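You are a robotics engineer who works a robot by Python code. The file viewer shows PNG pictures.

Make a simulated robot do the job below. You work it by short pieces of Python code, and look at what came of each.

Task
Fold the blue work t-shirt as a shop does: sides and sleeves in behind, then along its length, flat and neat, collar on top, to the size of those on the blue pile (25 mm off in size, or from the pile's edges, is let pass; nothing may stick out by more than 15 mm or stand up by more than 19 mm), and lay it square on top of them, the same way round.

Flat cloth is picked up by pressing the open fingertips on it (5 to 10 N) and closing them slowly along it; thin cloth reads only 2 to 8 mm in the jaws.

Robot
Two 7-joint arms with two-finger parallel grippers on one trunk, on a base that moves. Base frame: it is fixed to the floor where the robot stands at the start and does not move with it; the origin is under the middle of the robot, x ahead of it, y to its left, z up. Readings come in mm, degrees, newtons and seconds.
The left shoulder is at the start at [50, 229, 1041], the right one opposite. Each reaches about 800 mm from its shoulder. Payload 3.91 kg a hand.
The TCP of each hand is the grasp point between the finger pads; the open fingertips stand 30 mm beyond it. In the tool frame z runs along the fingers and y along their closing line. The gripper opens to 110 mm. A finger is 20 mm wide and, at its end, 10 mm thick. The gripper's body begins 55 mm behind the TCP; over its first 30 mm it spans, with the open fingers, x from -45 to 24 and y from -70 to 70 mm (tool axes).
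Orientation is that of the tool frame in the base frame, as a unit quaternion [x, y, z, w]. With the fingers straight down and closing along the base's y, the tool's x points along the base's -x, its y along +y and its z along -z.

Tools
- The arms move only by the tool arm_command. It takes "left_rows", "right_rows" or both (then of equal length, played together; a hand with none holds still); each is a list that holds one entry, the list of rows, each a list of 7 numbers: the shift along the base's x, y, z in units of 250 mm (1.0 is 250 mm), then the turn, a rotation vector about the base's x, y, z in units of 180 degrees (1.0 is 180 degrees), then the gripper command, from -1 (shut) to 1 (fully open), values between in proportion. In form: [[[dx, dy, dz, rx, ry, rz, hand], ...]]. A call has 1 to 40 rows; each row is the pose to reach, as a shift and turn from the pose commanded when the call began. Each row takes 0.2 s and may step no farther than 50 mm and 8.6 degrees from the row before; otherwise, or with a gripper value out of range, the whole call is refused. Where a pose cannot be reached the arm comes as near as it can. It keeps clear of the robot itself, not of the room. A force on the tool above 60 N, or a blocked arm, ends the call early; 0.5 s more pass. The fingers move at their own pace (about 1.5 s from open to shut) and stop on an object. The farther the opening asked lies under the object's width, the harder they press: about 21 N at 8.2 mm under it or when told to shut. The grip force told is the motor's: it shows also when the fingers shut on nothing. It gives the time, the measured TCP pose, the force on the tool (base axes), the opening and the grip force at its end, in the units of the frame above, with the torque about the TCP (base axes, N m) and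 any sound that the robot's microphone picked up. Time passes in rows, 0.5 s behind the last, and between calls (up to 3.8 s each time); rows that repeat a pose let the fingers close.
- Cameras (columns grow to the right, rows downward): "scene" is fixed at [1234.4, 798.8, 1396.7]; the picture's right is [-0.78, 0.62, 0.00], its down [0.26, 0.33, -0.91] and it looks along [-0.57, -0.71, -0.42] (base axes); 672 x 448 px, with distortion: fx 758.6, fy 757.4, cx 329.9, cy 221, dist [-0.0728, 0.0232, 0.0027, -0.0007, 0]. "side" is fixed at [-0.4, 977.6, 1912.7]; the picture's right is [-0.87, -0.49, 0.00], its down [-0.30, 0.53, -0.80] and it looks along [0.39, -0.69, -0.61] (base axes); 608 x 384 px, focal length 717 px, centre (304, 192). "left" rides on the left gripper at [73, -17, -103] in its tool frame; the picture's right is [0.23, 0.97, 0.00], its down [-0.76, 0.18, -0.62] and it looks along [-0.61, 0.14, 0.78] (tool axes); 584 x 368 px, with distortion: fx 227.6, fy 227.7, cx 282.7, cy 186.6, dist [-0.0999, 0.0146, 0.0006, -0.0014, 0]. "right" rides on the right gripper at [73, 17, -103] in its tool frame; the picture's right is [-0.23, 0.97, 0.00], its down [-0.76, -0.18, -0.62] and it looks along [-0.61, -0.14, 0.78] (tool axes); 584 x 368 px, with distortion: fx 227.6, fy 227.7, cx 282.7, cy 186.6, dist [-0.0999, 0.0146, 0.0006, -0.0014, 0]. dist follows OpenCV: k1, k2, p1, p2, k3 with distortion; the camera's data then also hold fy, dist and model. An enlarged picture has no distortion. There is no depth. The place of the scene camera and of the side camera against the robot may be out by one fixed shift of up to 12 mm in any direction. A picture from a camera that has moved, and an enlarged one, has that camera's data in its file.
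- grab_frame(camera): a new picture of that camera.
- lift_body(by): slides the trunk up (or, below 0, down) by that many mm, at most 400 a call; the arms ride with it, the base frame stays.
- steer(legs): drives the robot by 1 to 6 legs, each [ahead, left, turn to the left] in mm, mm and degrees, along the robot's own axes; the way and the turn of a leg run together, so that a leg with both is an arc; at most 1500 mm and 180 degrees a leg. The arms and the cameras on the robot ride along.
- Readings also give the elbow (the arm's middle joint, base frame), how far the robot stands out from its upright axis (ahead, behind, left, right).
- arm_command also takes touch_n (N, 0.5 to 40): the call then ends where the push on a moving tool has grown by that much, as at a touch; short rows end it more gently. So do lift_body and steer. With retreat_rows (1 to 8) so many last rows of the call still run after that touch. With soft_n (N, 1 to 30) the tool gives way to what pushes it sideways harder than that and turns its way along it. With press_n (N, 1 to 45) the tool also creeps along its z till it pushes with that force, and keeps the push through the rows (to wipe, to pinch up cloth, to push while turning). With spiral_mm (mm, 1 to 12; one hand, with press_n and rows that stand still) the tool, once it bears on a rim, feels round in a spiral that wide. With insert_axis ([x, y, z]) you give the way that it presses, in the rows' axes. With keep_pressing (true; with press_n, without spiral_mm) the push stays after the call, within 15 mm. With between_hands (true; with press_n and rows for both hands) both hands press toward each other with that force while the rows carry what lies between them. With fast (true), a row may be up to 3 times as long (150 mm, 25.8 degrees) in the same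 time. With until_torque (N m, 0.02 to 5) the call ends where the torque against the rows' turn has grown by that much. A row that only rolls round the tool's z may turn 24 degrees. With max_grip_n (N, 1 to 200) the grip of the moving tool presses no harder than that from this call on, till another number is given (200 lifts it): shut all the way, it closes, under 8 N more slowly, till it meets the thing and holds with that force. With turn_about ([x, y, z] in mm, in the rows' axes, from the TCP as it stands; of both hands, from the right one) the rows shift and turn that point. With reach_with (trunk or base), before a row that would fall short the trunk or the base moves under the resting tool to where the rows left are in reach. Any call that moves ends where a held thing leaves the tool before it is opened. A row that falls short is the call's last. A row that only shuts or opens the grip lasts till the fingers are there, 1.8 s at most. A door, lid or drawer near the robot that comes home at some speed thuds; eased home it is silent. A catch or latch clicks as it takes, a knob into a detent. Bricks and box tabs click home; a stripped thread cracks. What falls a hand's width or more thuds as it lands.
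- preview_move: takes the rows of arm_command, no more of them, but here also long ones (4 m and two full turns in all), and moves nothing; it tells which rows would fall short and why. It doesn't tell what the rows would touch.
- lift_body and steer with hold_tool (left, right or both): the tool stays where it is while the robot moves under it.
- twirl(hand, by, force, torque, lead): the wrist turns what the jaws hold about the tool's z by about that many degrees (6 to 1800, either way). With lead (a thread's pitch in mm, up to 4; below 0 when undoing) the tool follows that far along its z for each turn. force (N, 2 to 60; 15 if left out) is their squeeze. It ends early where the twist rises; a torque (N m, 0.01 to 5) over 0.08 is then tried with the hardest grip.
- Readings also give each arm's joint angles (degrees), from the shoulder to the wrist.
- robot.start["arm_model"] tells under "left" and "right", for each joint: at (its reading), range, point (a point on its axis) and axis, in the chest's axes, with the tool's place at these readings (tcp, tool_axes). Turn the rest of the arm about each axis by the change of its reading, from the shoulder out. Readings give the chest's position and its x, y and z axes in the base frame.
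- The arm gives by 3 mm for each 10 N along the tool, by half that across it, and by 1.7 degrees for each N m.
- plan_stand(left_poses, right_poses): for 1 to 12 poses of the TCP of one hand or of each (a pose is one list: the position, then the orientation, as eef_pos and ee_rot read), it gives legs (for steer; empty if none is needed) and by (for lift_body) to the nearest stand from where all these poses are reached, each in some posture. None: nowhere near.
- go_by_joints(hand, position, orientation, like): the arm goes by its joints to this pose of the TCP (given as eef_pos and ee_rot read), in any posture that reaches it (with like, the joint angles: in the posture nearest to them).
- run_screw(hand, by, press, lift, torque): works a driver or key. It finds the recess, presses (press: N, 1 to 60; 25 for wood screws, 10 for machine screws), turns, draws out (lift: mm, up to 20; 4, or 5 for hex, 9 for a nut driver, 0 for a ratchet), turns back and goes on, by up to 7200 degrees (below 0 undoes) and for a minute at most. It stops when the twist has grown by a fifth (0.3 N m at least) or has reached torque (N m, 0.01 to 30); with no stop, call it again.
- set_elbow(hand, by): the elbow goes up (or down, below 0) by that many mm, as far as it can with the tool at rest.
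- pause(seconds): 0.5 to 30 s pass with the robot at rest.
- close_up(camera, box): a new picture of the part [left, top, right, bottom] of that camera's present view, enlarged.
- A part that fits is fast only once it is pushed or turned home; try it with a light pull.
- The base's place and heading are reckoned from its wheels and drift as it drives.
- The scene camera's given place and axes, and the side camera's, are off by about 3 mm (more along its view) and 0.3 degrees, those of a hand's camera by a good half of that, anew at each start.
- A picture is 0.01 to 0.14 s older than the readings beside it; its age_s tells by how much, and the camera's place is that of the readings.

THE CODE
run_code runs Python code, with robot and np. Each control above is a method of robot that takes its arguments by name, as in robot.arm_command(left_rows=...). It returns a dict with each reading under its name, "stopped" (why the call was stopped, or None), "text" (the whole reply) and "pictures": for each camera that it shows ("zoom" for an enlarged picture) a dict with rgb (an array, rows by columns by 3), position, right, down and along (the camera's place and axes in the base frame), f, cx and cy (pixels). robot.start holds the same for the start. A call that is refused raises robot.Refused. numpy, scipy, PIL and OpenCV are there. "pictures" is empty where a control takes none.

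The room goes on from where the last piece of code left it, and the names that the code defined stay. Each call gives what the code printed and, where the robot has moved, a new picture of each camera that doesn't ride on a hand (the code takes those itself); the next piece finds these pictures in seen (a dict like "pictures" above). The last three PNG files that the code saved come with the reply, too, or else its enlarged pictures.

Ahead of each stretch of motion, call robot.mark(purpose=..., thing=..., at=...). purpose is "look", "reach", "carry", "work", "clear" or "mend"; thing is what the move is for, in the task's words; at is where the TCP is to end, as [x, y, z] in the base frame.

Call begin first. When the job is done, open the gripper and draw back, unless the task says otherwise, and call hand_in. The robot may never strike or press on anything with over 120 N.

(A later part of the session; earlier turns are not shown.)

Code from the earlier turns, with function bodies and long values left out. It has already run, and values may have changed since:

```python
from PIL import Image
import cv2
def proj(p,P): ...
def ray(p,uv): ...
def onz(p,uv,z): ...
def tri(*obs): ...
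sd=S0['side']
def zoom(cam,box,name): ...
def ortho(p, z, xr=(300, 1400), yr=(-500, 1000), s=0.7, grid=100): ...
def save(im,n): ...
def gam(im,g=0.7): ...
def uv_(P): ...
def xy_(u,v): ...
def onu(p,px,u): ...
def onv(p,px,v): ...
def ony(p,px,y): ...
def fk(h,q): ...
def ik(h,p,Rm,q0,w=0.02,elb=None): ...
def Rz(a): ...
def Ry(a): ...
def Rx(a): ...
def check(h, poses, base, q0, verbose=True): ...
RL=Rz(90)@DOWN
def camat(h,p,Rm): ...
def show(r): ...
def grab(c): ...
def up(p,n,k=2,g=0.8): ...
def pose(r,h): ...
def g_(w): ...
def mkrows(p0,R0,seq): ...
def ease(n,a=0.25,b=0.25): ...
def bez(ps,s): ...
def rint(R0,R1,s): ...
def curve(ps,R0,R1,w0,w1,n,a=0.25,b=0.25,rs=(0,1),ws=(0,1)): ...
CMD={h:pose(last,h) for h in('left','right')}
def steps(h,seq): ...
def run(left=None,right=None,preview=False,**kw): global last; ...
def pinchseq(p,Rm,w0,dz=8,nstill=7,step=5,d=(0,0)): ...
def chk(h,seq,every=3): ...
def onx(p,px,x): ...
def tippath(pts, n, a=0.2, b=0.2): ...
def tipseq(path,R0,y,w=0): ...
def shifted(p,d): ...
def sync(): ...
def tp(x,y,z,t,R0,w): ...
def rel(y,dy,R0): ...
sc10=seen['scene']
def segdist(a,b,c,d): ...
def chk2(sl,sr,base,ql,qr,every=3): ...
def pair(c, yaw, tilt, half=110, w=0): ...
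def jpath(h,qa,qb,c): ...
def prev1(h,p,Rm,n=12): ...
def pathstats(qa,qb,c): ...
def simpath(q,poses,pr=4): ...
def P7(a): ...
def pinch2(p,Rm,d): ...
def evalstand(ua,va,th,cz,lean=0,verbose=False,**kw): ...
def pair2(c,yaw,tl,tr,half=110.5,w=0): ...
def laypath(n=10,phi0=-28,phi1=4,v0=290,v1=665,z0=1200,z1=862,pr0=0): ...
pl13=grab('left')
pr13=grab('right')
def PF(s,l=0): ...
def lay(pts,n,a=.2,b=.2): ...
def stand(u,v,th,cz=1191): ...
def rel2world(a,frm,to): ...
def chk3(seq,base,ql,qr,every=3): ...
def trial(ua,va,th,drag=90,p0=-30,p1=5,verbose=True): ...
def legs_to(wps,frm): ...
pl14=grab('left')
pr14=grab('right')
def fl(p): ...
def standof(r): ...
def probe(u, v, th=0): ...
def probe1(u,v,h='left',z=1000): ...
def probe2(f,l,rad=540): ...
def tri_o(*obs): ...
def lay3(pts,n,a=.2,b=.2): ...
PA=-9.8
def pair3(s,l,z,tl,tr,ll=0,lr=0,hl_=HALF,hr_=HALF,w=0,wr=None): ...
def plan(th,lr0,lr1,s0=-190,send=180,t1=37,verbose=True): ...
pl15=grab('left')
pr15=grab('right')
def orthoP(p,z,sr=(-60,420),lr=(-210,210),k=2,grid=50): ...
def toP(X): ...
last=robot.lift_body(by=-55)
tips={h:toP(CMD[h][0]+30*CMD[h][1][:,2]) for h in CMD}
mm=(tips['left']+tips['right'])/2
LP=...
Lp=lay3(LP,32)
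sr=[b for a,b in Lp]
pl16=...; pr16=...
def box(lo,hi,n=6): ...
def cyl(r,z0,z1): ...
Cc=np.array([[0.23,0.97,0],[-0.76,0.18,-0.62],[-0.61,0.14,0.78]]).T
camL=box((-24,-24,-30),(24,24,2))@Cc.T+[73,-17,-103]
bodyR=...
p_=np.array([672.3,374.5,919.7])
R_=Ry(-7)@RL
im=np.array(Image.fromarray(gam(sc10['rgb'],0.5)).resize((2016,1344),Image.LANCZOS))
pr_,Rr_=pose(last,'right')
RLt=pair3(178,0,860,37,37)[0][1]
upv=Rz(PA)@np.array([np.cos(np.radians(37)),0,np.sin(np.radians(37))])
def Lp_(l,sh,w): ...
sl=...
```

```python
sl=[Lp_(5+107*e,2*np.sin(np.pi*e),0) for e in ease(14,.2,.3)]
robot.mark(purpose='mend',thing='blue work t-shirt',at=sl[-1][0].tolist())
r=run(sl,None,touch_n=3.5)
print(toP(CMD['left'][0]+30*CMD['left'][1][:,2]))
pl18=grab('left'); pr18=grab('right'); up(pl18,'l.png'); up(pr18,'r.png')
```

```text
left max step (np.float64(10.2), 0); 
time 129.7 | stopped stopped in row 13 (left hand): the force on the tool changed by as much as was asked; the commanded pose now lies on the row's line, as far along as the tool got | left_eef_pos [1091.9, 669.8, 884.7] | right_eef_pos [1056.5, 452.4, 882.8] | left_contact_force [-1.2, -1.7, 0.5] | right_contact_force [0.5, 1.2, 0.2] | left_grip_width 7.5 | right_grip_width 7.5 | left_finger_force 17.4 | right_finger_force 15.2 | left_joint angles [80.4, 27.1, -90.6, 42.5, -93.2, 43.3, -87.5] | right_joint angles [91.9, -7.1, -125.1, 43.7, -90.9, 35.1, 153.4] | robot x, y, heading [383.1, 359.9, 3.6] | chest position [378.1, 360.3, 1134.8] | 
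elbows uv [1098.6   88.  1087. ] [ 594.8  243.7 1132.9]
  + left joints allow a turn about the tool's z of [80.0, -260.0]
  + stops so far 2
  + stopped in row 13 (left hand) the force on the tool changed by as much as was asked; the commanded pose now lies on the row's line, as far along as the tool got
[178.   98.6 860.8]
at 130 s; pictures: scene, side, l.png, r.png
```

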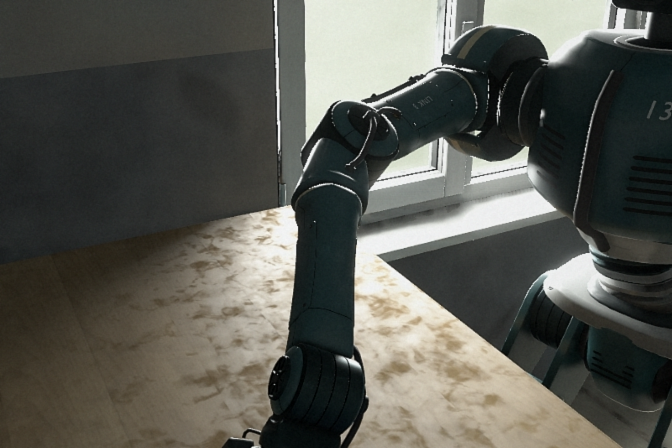

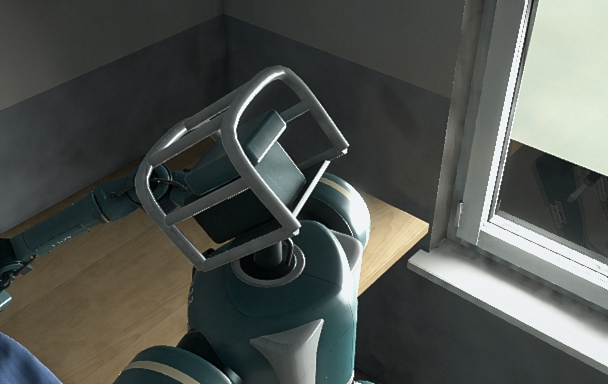

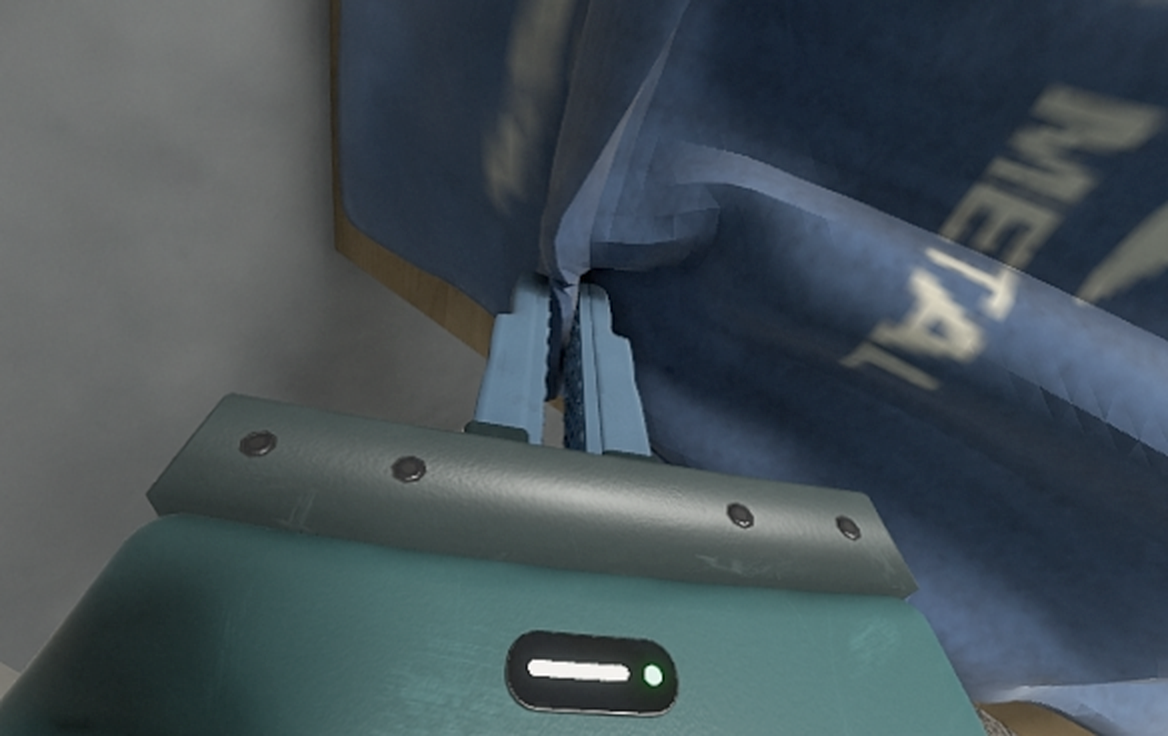

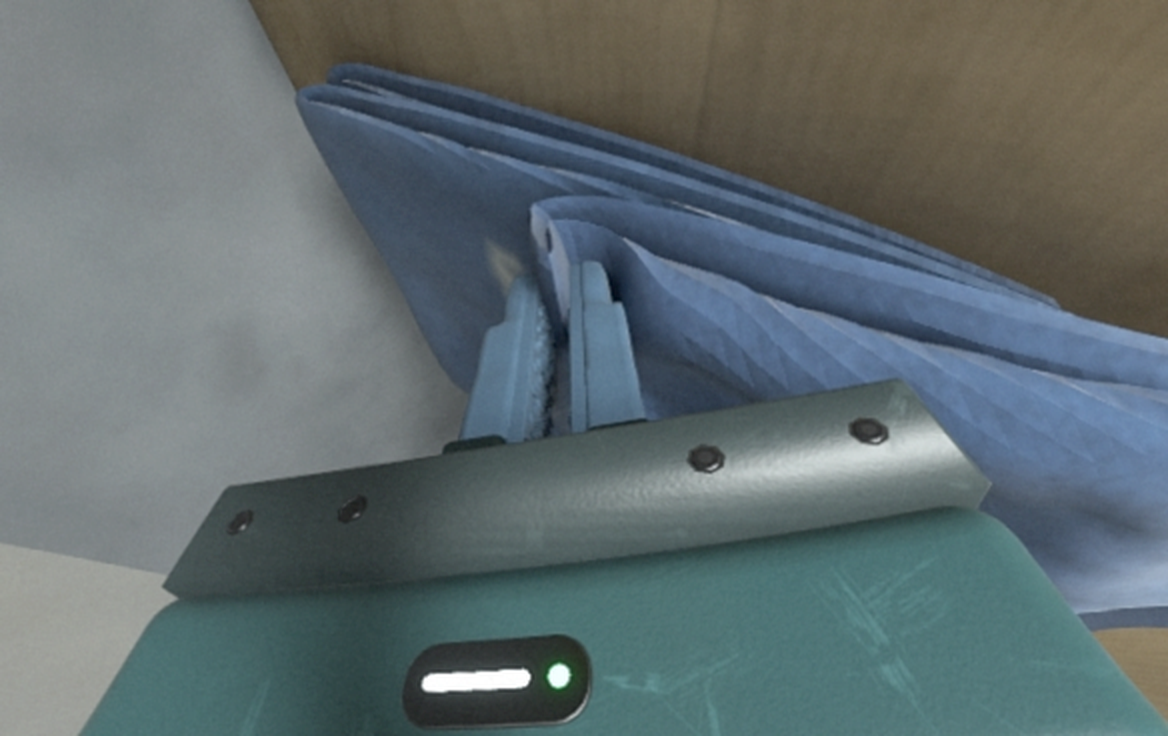

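```python
l0=98.6
sl=[(CMD['left'][0],CMD['left'][1],19)]+[Lp_(l0+(116-l0)*e,0,19) for e in ease(6,.3,.3)]+[Lp_(116,0,19),Lp_(116,0,0),Lp_(116,0,0),Lp_(116,0,0)]
robot.mark(purpose='mend',thing='blue work t-shirt',at=sl[-1][0].tolist())
r=run(sl,None)
pl19=grab('left'); up(pl19,'l.png')
```

```text
left max step (np.float64(4.1), np.float64(0.7)); 
time 132.6 | stopped None | left_eef_pos [1095.3, 685.5, 883.8] | right_eef_pos [1056.5, 452.1, 882.9] | left_contact_force [-0.9, -0.6, -0.1] | right_contact_force [0.0, 0.0, 0.2] | left_grip_width 7.4 | right_grip_width 7.5 | left_finger_force 16.5 | right_finger_force 15.2 | left_joint angles [80.2, 26.4, -90.0, 38.9, -92.4, 43.7, -90.4] | right_joint angles [91.9, -7.1, -125.1, 43.8, -90.9, 35.1, 153.4] | robot x, y, heading [383.1, 359.9, 3.6] | chest position [378.1, 360.2, 1134.8] | 
elbows uv [1095.8   90.4 1086. ] [ 595.   243.9 1134.2]
  + left_mean force [-0.88, -1.08, 0.09]
  + right_mean force [0.03, 0.13, 0.2]
  + left joints allow a turn about the tool's z of [80.0, -260.0]
  + stops so far 2
at 133 s; pictures: scene, side, l.png
```

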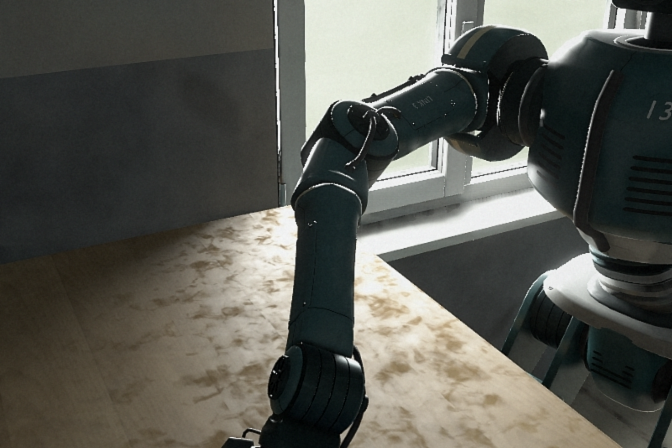

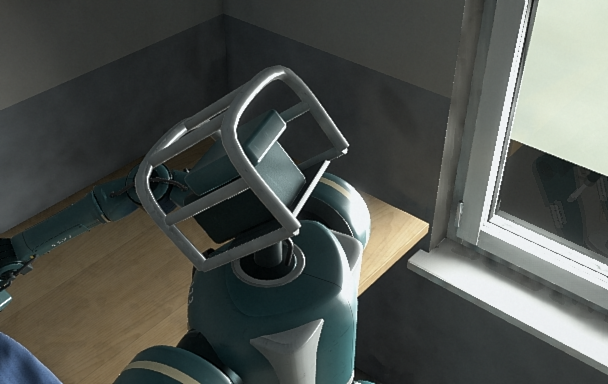

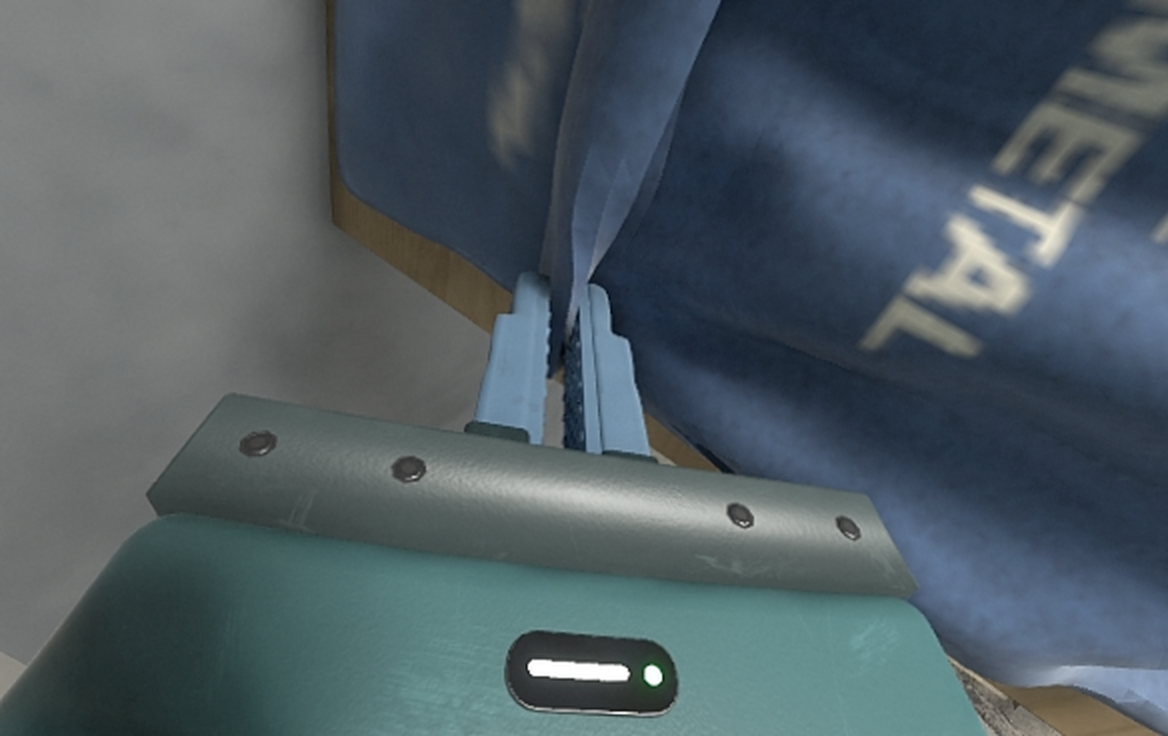

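```python
print('text L now',toP(onz(pl19,(432,174),850)),'before',toP(onz(pl16,(430,184),850)))
def pair4(s,l,z,tl,tr,yl,yr,lr,half=113,w=0,wr=None):
    R=Rz(PA); c=np.r_[PF(s,l),z]; d=R[:,1]
    A=R@Rz(yl)@Ry(-tl)@RL; B=R@Rz(yr)@Ry(-tr)@Rx(lr)@RL
    return (c+half*d-30*A[:,2],A,w),(c-half*d-30*B[:,2],B,w if wr is None else wr)
def lay4(pts,n,a=.2,b=.2): return [pair4(*x) for x in tippath(pts,n,a,b)]
c=last['chest position']; NOW=(c[0],c[1],3.6,c[2]); LOW=NOW[:3]+(c[2]-65,)
tips={h:toP(CMD[h][0]+30*CMD[h][1][:,2]) for h in CMD}; print(tips)
mm=(tips['left']+tips['right'])/2; h0=(tips['left'][1]-tips['right'][1])/2
L0=-48
UP=[(mm[0],mm[1],mm[2],37,37,0,9,14,h0),(130,-3,915,36,36,0,9,13,113),(0,-20,1075,30,26,0,9,10,113),(-115,L0,1200,24,14,0,9,6,113)]
Us=lay4(UP,26)
ql,qr=chk3(Us,NOW,np.array(last['left_joint angles']),np.array(last['right_joint angles']),9)
for send,t1 in((245,45),(255,47)):
    DN=[(-115,L0,1135,24,14,0,9,6,113),(-95,L0,1098,25,16,0,9,6,113),(-35,L0,1068,28,21,1,10,6,113),(send-35,L0,884,t1-1,t1-4,5,13,8,113),(send,L0,863,t1+1,t1-1,6,14,8,113)]
    Ds=lay4(DN,12,0,0); chk3(Ds,LOW,ql,qr,4)
    full=Us+[tuple((b[0]+[0,0,65],b[1],b[2]) for b in x) for x in Ds]
    run([a for a,b in full],[b for a,b in full],preview=True)
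```

```text
text L now [ 95.3  87.4 850. ] before [ 91.6  89.4 850. ]
{'left': array([178., 116., 860.]), 'right': array([ 178., -112.,  860.])}
  L [ 647.  291. -144.] [ 93.  48. -92.  78. -99.  57. -71.] e0 elb [1174.    7. 1145.] R [ 595.   62. -144.] [ 111.    1. -120.   75.  -94.   49.  171.] e0 [500. 509.]
  L [525. 300.   7.] [111.  60. -86.  97. -88.  85. -65.] e0 elb [1198.  -61. 1200.] R [474.  73.   8.] [ 128.    4. -104.   83.  -72.   73.  169.] e0 [435. 483.]
  L [445. 298.  93.] [123.  60. -81. 100. -78. 102. -60.] e0 elb [1195.  -81. 1231.] R [397.  72.  94.] [136.   3. -95.  78. -57.  89. 169.] e0 [425. 498.]
  L [555. 271.   1.] [110.  54. -87.  93. -91.  82. -61.] e0 elb [1185.  -31. 1139.] R [505.  46.   3.] [ 127.    6. -106.   81.  -74.   74.  164.] e0 [448. 489.]
  L [668. 243. -95.] [  97.   41.  -91.   76. -103.   60.  -61.] e0 elb [1152.   37. 1099.] R [617.  17. -94.] [ 114.    6. -115.   72.  -89.   56.  159.] e0 [506. 517.]
  L [ 785.  214. -186.] [  84.   14.  -88.   27. -100.   40.  -80.] e0 elb [1037.  128. 1040.] R [ 734.  -13. -185.] [  95.   -1. -118.   40.  -94.   38.  141.] e0 [602. 587.]
left max step (np.float64(38.8), np.float64(2.1)); right max step (np.float64(38.5), np.float64(3.0)); every row is in reach
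  L [557. 270.   0.] [110.  53. -87.  93. -92.  81. -61.] e0 elb [1185.  -30. 1138.] R [507.  45.   1.] [ 127.    6. -106.   81.  -74.   73.  164.] e0 [449. 490.]
  L [674. 242. -96.] [  97.   41.  -91.   75. -104.   58.  -61.] e0 elb [1151.   39. 1098.] R [623.  15. -94.] [ 114.    6. -116.   72.  -90.   55.  159.] e0 [508. 518.]
  L [ 794.  212. -187.] [ 84.  10. -86.  21. -99.  37. -85.] e0 elb [1020.  135. 1037.] R [ 743.  -15. -186.] [  93.   -2. -118.   38.  -95.   36.  140.] e0 [607. 590.]
left max step (np.float64(39.4), np.float64(2.4)); right max step (np.float64(39.0), np.float64(3.1)); every row is in reach
at 133 s; pictures: scene, side
```

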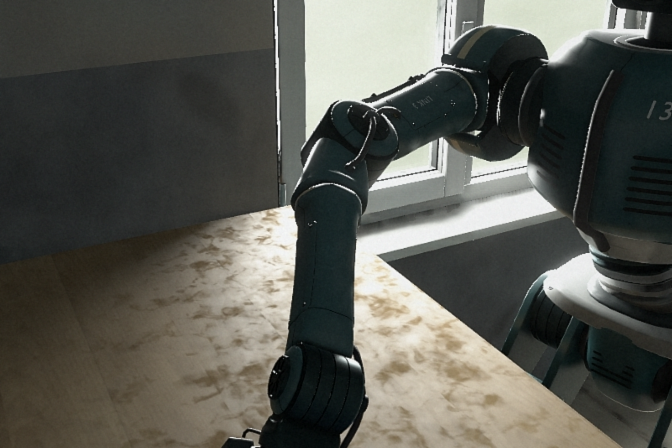

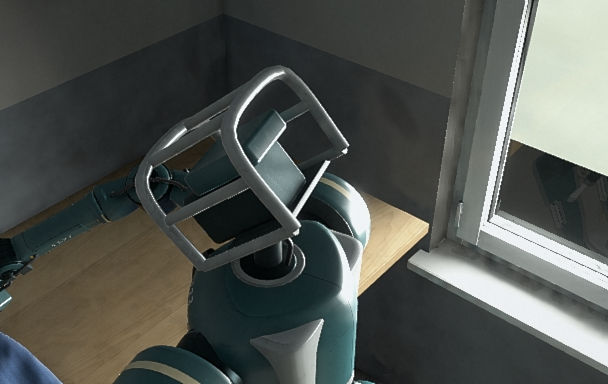

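```python
L0=-54
UP=[(mm[0],mm[1],mm[2],37,37,0,9,14,h0),(130,-1,915,36,36,0,9,13,113.5),(0,-15,1075,30,26,0,9,10,113.5),(-115,L0,1195,24,14,0,9,5,113.5)]
Us=lay4(UP,28)
sl=[a for a,b in Us]; sr=[b for a,b in Us]
if 'every row' in run(sl,sr,preview=True):
    robot.mark(purpose='mend',thing='blue work t-shirt',at=sl[-1][0].tolist())
    run(sl,sr)
    pl20=grab('left'); pr20=grab('right'); up(pl20,'l.png'); up(pr20,'r.png')
    z=zoom('side',[0,200,200,384],'z1.png'); save(gam(z['rgb'],0.6),'z1.png')
```

```text
left max step (np.float64(20.2), np.float64(0.7)); right max step (np.float64(20.2), np.float64(1.6)); every row is in reach
left max step (np.float64(20.2), np.float64(0.7)); right max step (np.float64(20.2), np.float64(1.6)); 
time 138.7 | stopped None | left_eef_pos [803.1, 679.3, 1221.7] | right_eef_pos [769.3, 451.8, 1222.9] | left_contact_force [-0.4, -0.6, -0.9] | right_contact_force [0.5, -0.2, -1.1] | left_grip_width 7.3 | right_grip_width 7.5 | left_finger_force 16.6 | right_finger_force 14.5 | left_joint angles [122.1, 60.0, -80.7, 100.9, -78.6, 102.1, -59.0] | right_joint angles [137.3, 4.2, -96.4, 80.3, -56.2, 88.1, 168.9] | robot x, y, heading [383.1, 359.9, 3.6] | chest position [378.3, 360.3, 1134.4] | 
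elbows uv [1194.6  -78.4 1229.1] [ 516.   167.4 1361.2]
  + left joints allow a turn about the tool's z of [110.0, -230.0]
  + right joints allow a turn about the tool's z of [30.0, -350.0]
  + stops so far 2
at 139 s; pictures: scene, side, l.png, r.png, z1.png
```

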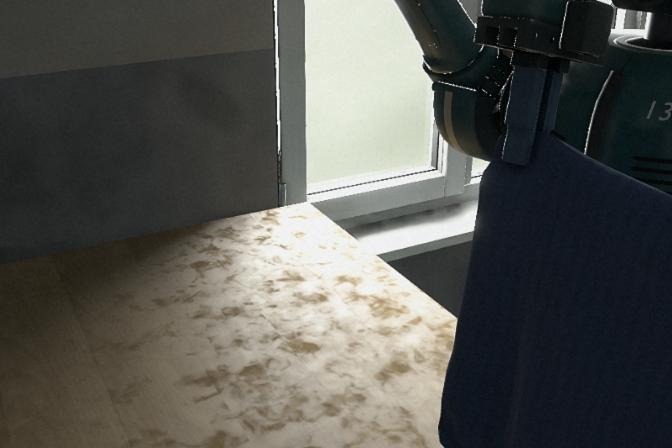

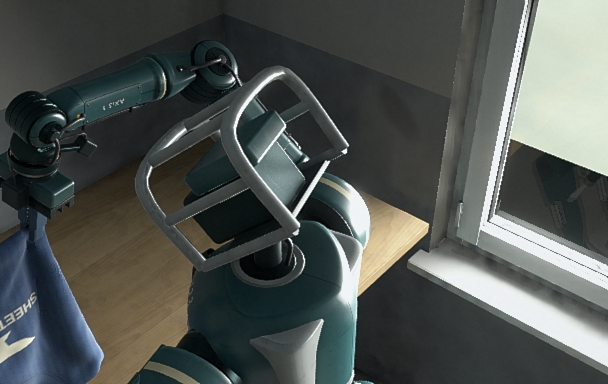

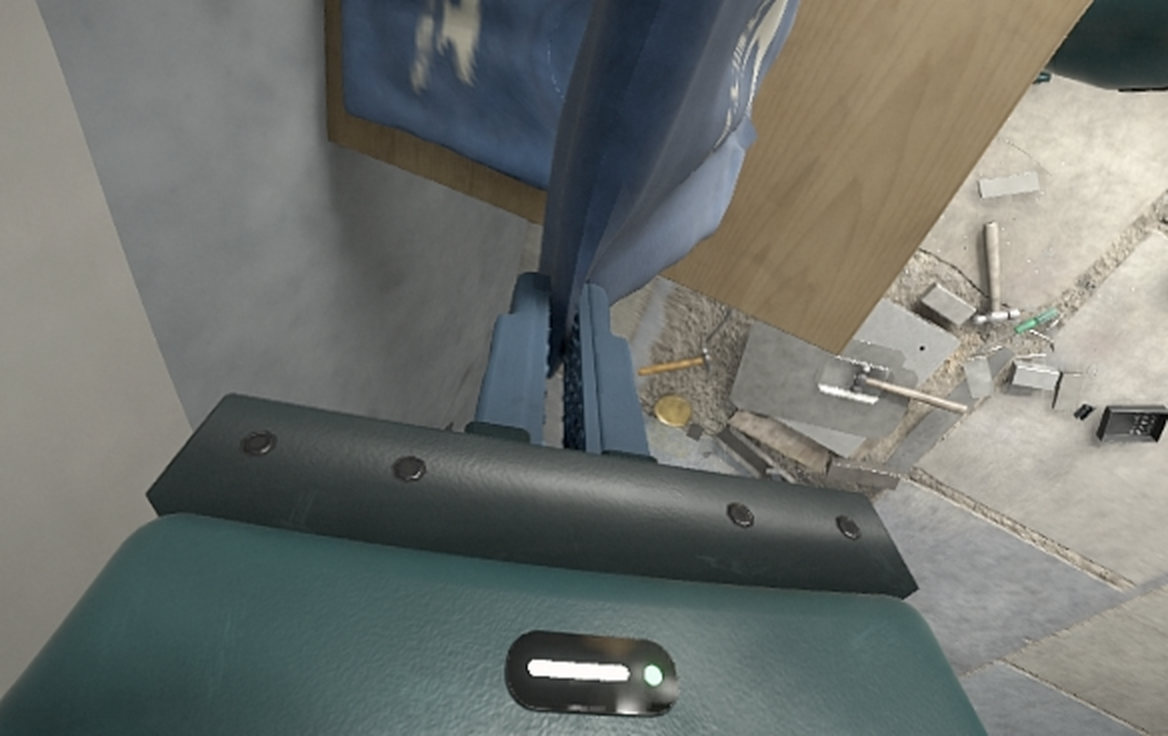

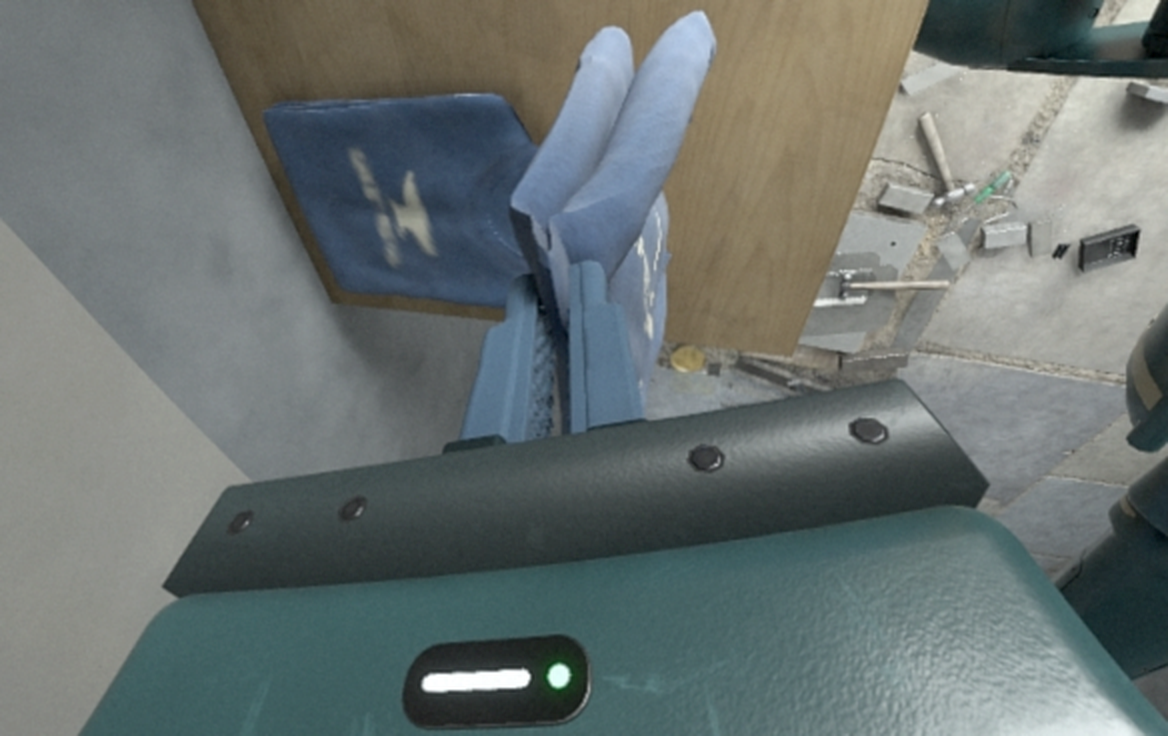

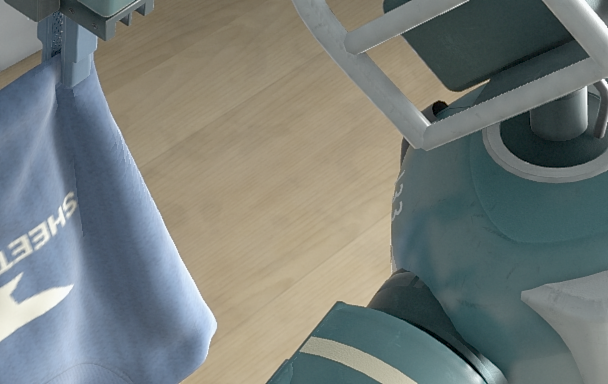

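```python
X,e=tri((pr20,(351,7)),(seen['side'],(101,358))); print('R shoulder',toP(X),e)
print('L shoulder',toP(onz(pl20,(356,117),890)),'R hem',toP(onz(pr20,(306,14),897)))
robot.mark(purpose='carry',thing='blue work t-shirt',at=[float(x) for x in pair4(243,L0,863,46,44,6,14,8)[0][0]])
last=robot.lift_body(by=-62); show(last); sync()
tips={h:toP(CMD[h][0]+30*CMD[h][1][:,2]) for h in CMD}; print(tips)
mm=(tips['left']+tips['right'])/2
DN=[(mm[0],mm[1],mm[2],24,14,0,9,5,113.5),(-95,L0,1098,25,16,0,9,5,113.5),(-35,L0,1068,28,21,1,10,6,113.5),(208,L0,885,44,41,5,13,7,113.5),(243,L0,864,46,44,6,14,7,113)]
Ds=lay4(DN,32)
sl=[a for a,b in Ds]; sr=[b for a,b in Ds]
if 'every row' in run(sl,sr,preview=True):
    run(sl,sr)
    print({h:toP(pose(last,h)[0]+30*pose(last,h)[1][:,2]) for h in CMD})
    pl21=grab('left'); pr21=grab('right'); up(pl21,'l.png'); up(pr21,'r.png')
    z=zoom('side',[0,284,150,384],'z1.png'); save(gam(z['rgb'],0.6),'z1.png')
```

```text
R shoulder [-152.4 -207.9  894.5] [array([-1.4,  2.1]), array([ 1.9, -0.3])]
L shoulder [-143.1  109.7  890. ] R hem [ -87.4 -202.7  897. ]
time 140.8 | stopped None | left_eef_pos [802.8, 679.3, 1160.6] | right_eef_pos [768.8, 451.5, 1161.6] | left_contact_force [-0.1, -0.9, -1.2] | right_contact_force [0.3, -0.2, -0.7] | left_grip_width 7.3 | right_grip_width 7.5 | left_finger_force 16.4 | right_finger_force 14.7 | left_joint angles [123.4, 60.0, -82.3, 100.9, -78.1, 101.6, -59.1] | right_joint angles [137.8, 4.2, -96.9, 80.3, -55.7, 87.8, 168.6] | robot x, y, heading [383.1, 359.9, 3.6] | chest position [378.1, 360.5, 1072.8] | 
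elbows uv [1194.5  -80.3 1169.9] [ 515.8  166.6 1300.9]
  + stops so far 2
{'left': array([-114.4,   59.3, 1133.2]), 'right': array([-114.5, -167.3, 1132.7])}
left max step (np.float64(18.3), np.float64(1.0)); right max step (np.float64(18.1), np.float64(1.5)); every row is in reach
left max step (np.float64(18.3), np.float64(1.0)); right max step (np.float64(18.1), np.float64(1.5)); 
time 147.9 | stopped None | left_eef_pos [1144.7, 617.5, 884.2] | right_eef_pos [1108.3, 389.1, 884.9] | left_contact_force [-1.0, -0.3, 0.0] | right_contact_force [-0.2, -0.1, -0.5] | left_grip_width 7.3 | right_grip_width 7.5 | left_finger_force 15.9 | right_finger_force 14.9 | left_joint angles [84.4, 14.5, -89.1, 30.2, -101.6, 40.1, -77.3] | right_joint angles [95.1, -0.8, -119.4, 41.9, -94.8, 38.3, 143.0] | robot x, y, heading [383.1, 359.9, 3.6] | chest position [378.0, 360.5, 1073.2] | 
elbows uv [1041.7  126.3 1043.9] [ 563.4  255.9 1091.1]
  + left joints allow a turn about the tool's z of [90.0, -250.0]
  + right joints allow a turn about the tool's z of [30.0, -310.0]
  + stops so far 2
{'left': array([242.1,  58.6, 863.2]), 'right': array([ 242.9, -166.3,  863.4])}
at 148 s; pictures: scene, side, l.png, r.png, z1.png
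```

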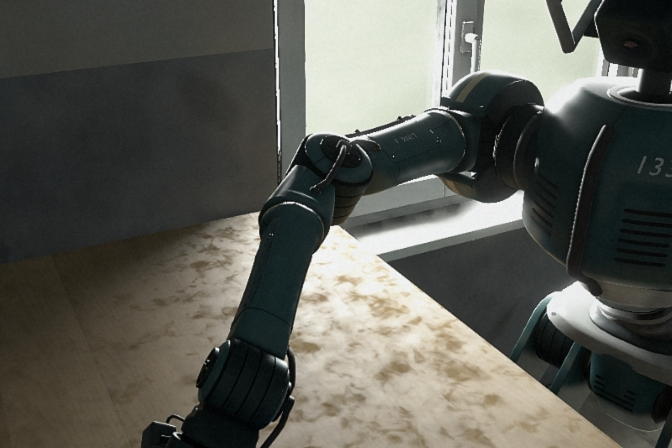

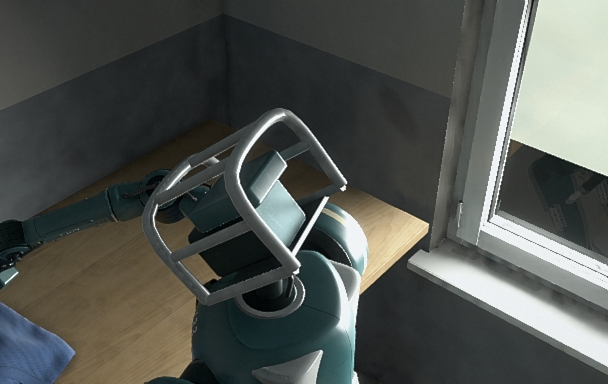

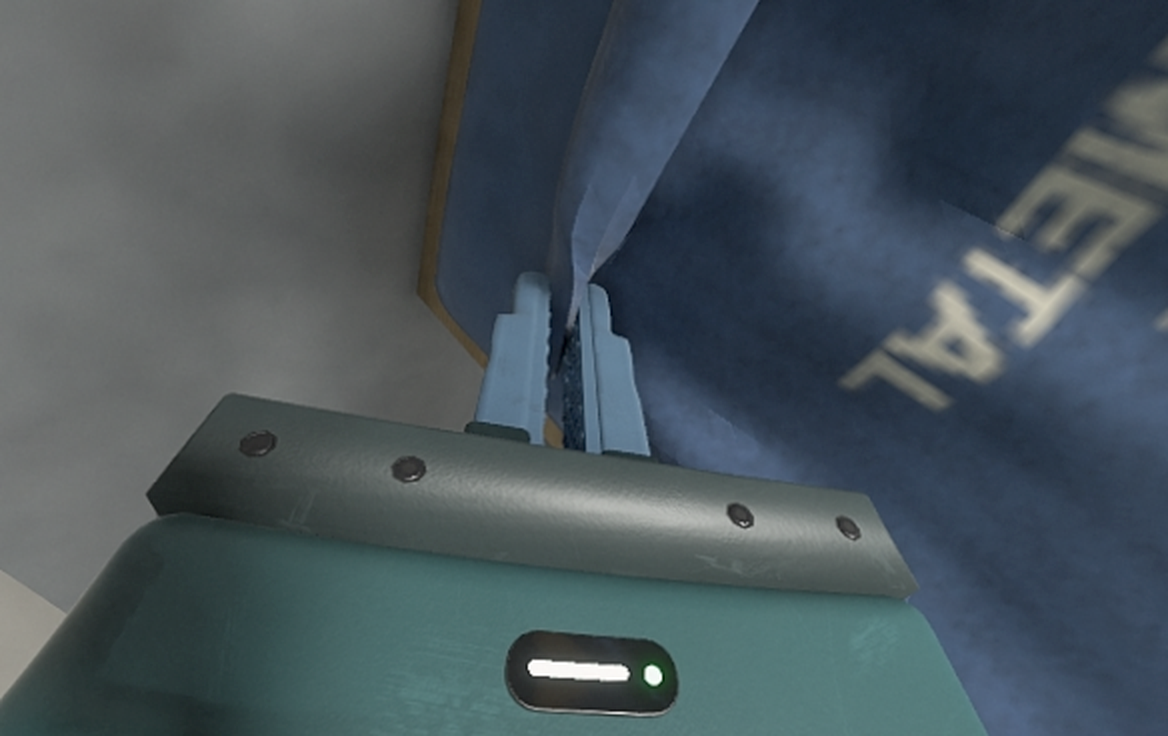

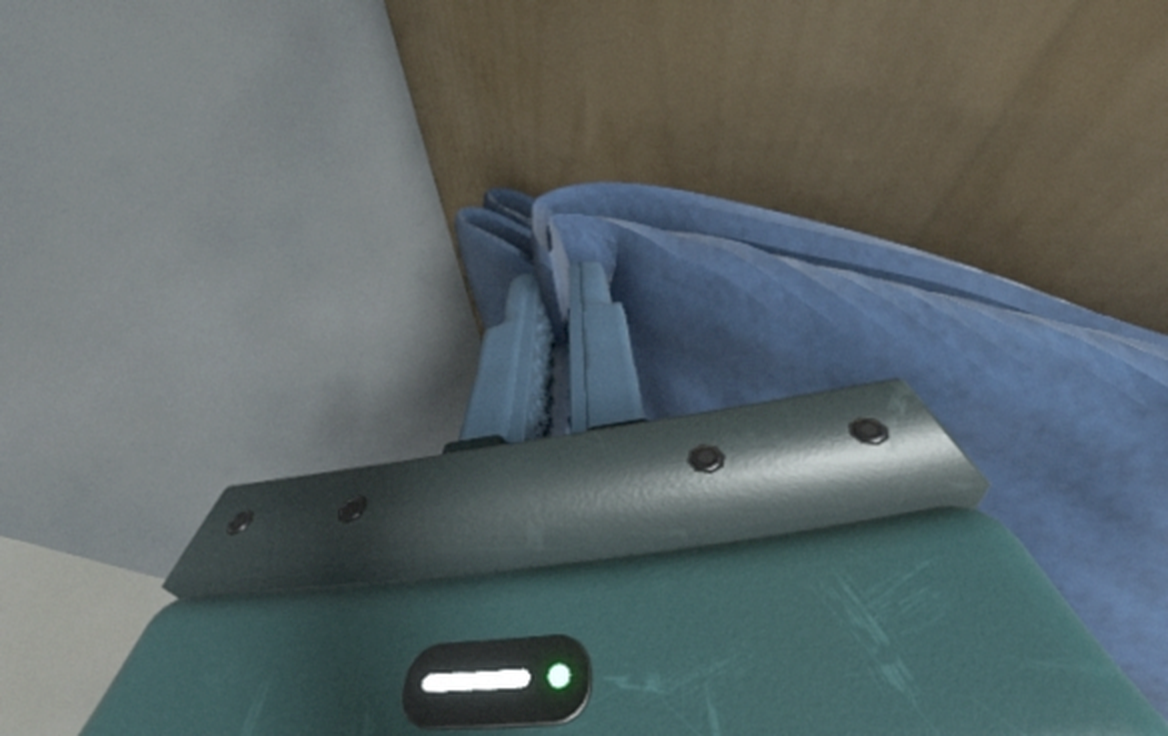

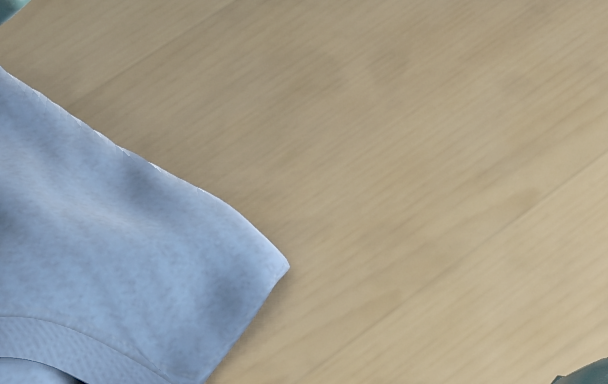

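```python
z21=zoom('side',[0,284,150,384],'z1.png')
save(gam(orthoP(z21,815,sr=(-150,330),lr=(-280,140))),'o1.png')
save(gam(orthoP(pr21,825,sr=(-150,330),lr=(-280,140))),'o2.png')
# offset of the side camera, from the pile's corner seen at the start
print('side cam: pile corner',toP(onz(sd,(14,355),821)))
```

```text
side cam: pile corner [  44.9 -133.5  821. ]
at 148 s; pictures: z1.png, o1.png, o2.png
```

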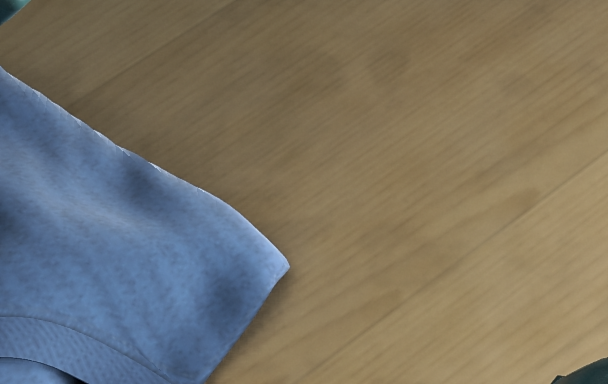

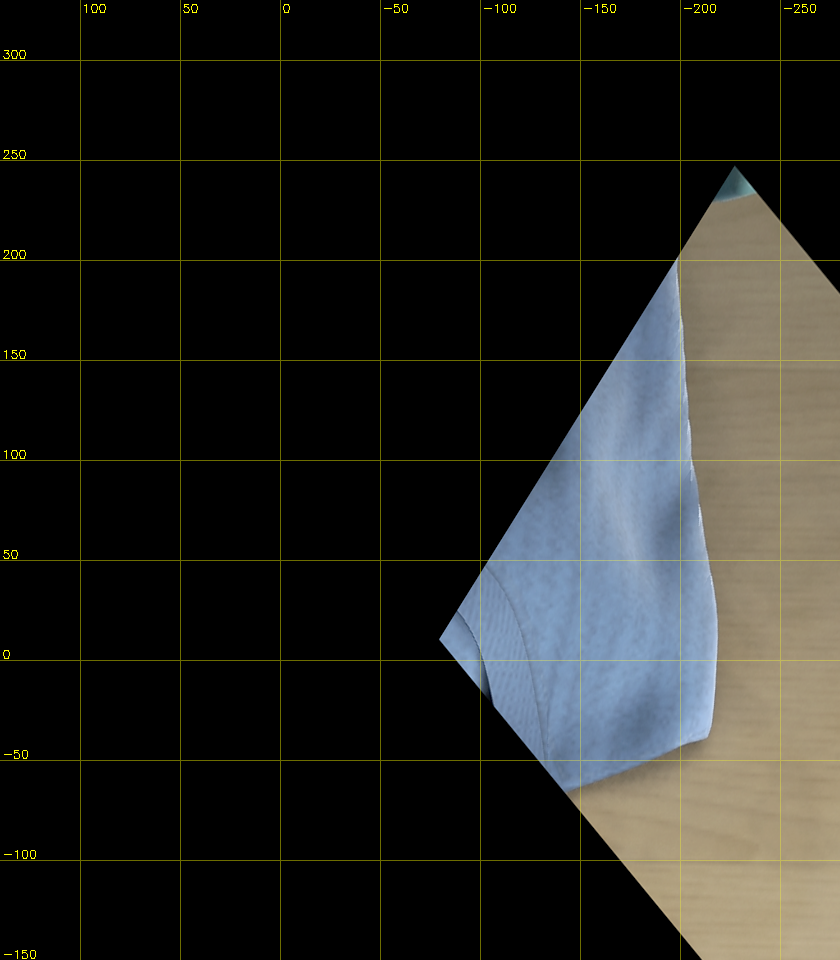

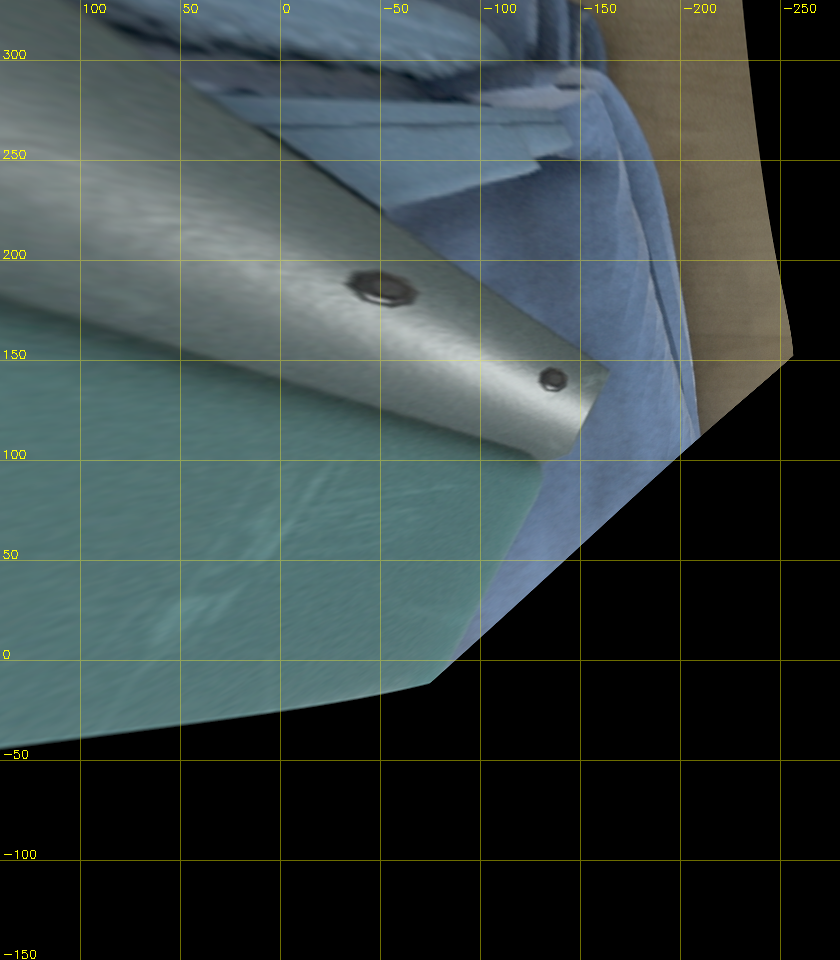

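```python
def pairframe(pL,pR):
    m=(pL+pR)/2; d=pL-pR; d[2]=0; d/=np.linalg.norm(d); return m,d
def tipfromcam(p,h):
    s=-1 if h=='left' else 1
    Ct=np.array([[-0.23*s,0.97,0],[-0.76,-0.18*s,-0.62],[-0.61,-0.14*s,0.78]]).T
    Cw=np.c_[p['right'],p['down'],p['along']]; u,_,vt=np.linalg.svd(Cw@Ct.T); R=u@vt
    return p['position']+R@(np.array([0,0,30.])-[73,17*s,-103])
for nm,L,Rr,obs in [('13',pl13,pr13,dict(Rsh=('r',(293,40),303),Rhem=('r',(262,50),297),Lhem=('l',(250,59),297))),
                    ('14',pl14,pr14,dict(Rsh=('r',(297,38),303),Rhem=('r',(265,48.5),297),Lhem=('l',(178,50),297))),
                    ('15',pl15,pr15,dict(Rsh=('r',(312,-1),303),Rhem=('r',(270,9),297),Lsh=('l',(337,99),303))),
                    ('20',pl20,pr20,dict(Rsh=('r',(350,6),300),Rhem=('r',(306,13),297),Lsh=('l',(356,117),298)))]:
    m,d=pairframe(tipfromcam(L,'left'),tipfromcam(Rr,'right'))
    print(nm,{k:round(float((onz(L if c=='l' else Rr,q,m[2]-dz)-m)@d)) for k,(c,q,dz) in obs.items()})
save(gam(orthoP(pr16,835,sr=(-200,280),lr=(-280,140))),'o1.png')
save(gam(orthoP(pl16,845,sr=(-200,280),lr=(-100,320))),'o2.png')
save(gam(orthoP(pl19,845,sr=(-200,280),lr=(-100,320))),'o3.png')
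```

```text
13 {'Rsh': -147, 'Rhem': -144, 'Lhem': 115}
14 {'Rsh': -148, 'Rhem': -145, 'Lhem': 116}
15 {'Rsh': -145, 'Rhem': -137, 'Lsh': 141}
20 {'Rsh': -159, 'Rhem': -151, 'Lsh': 161}
at 148 s; pictures: o1.png, o2.png, o3.png
```

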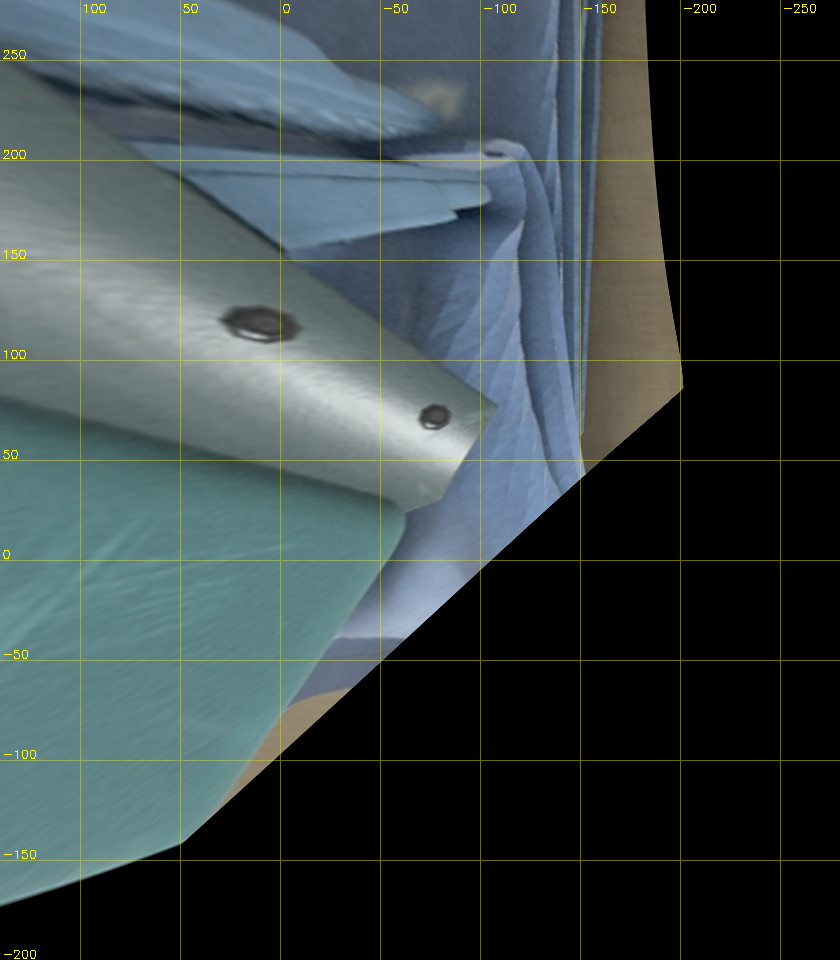

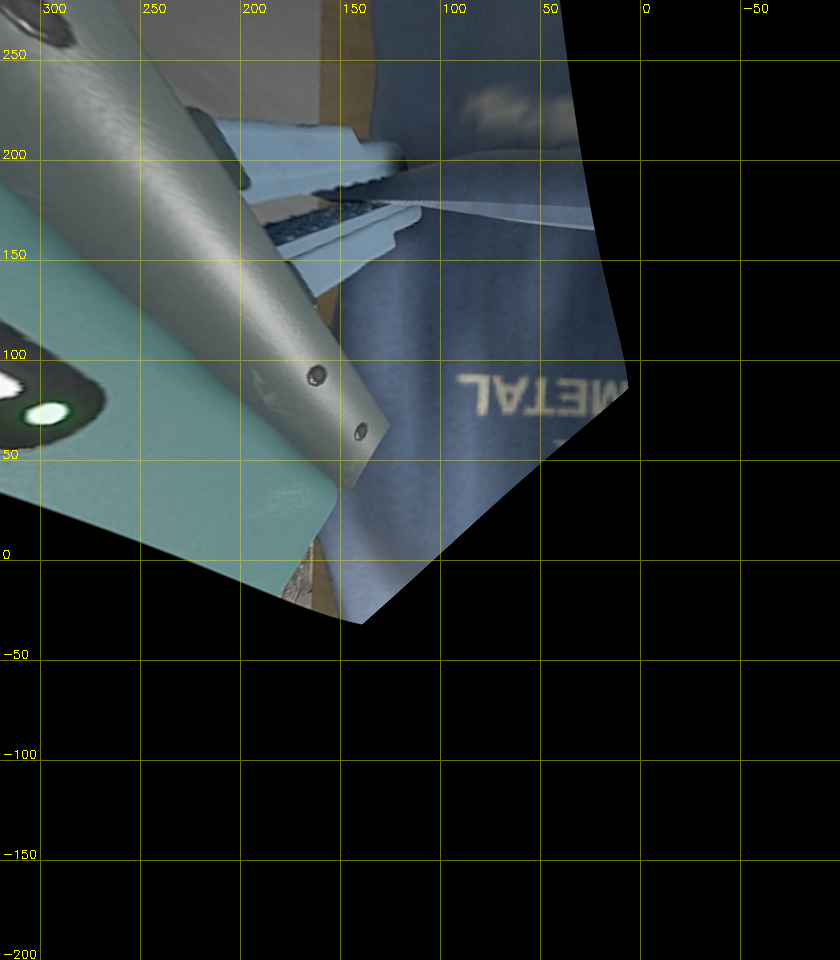

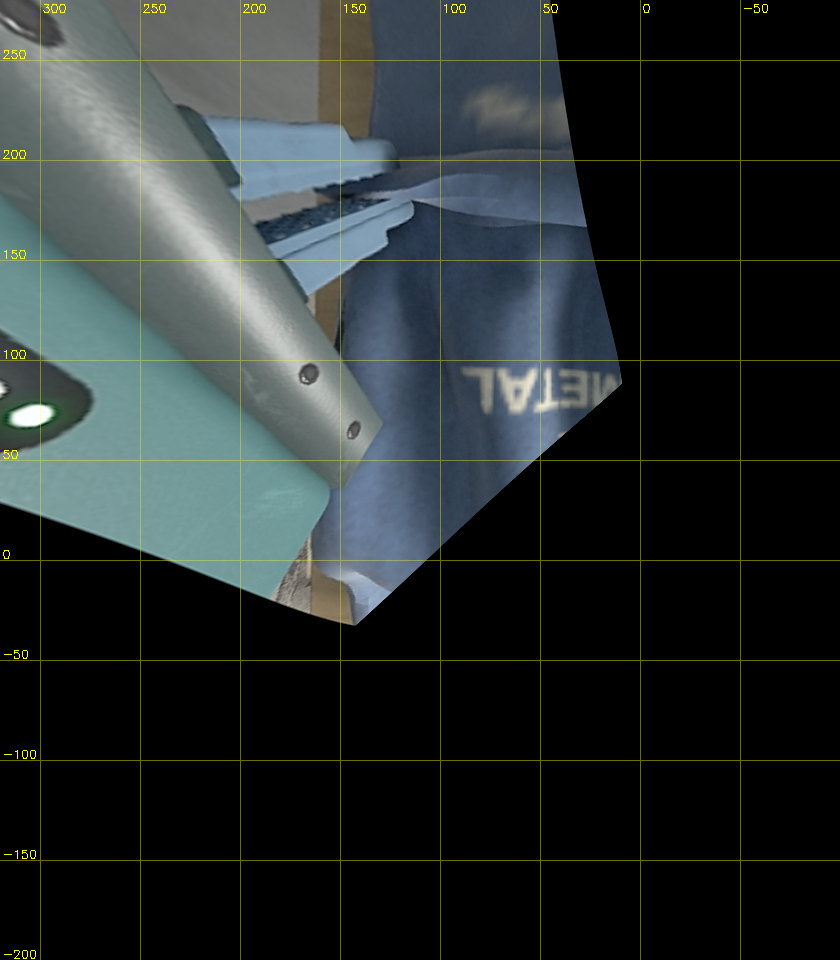

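```python
pl=grab('left'); pr=grab('right'); ps=grab('side')
up(pl,'l.png'); up(pr,'r.png'); up(ps,'s.png')
print(CMD)
```

```text
{'left': (array([1145.5,  617.7,  884.8]), array([[-0.1, -0.7,  0.7],
       [-1. ,  0. , -0. ],
       [-0. , -0.7, -0.7]])), 'right': (array([1108.2,  388.4,  885.4]), array([[ 0.2, -0.7,  0.7],
       [-1. , -0.1,  0.2],
       [-0.1, -0.7, -0.7]]))}
at 148 s; pictures: l.png, r.png, s.png
```

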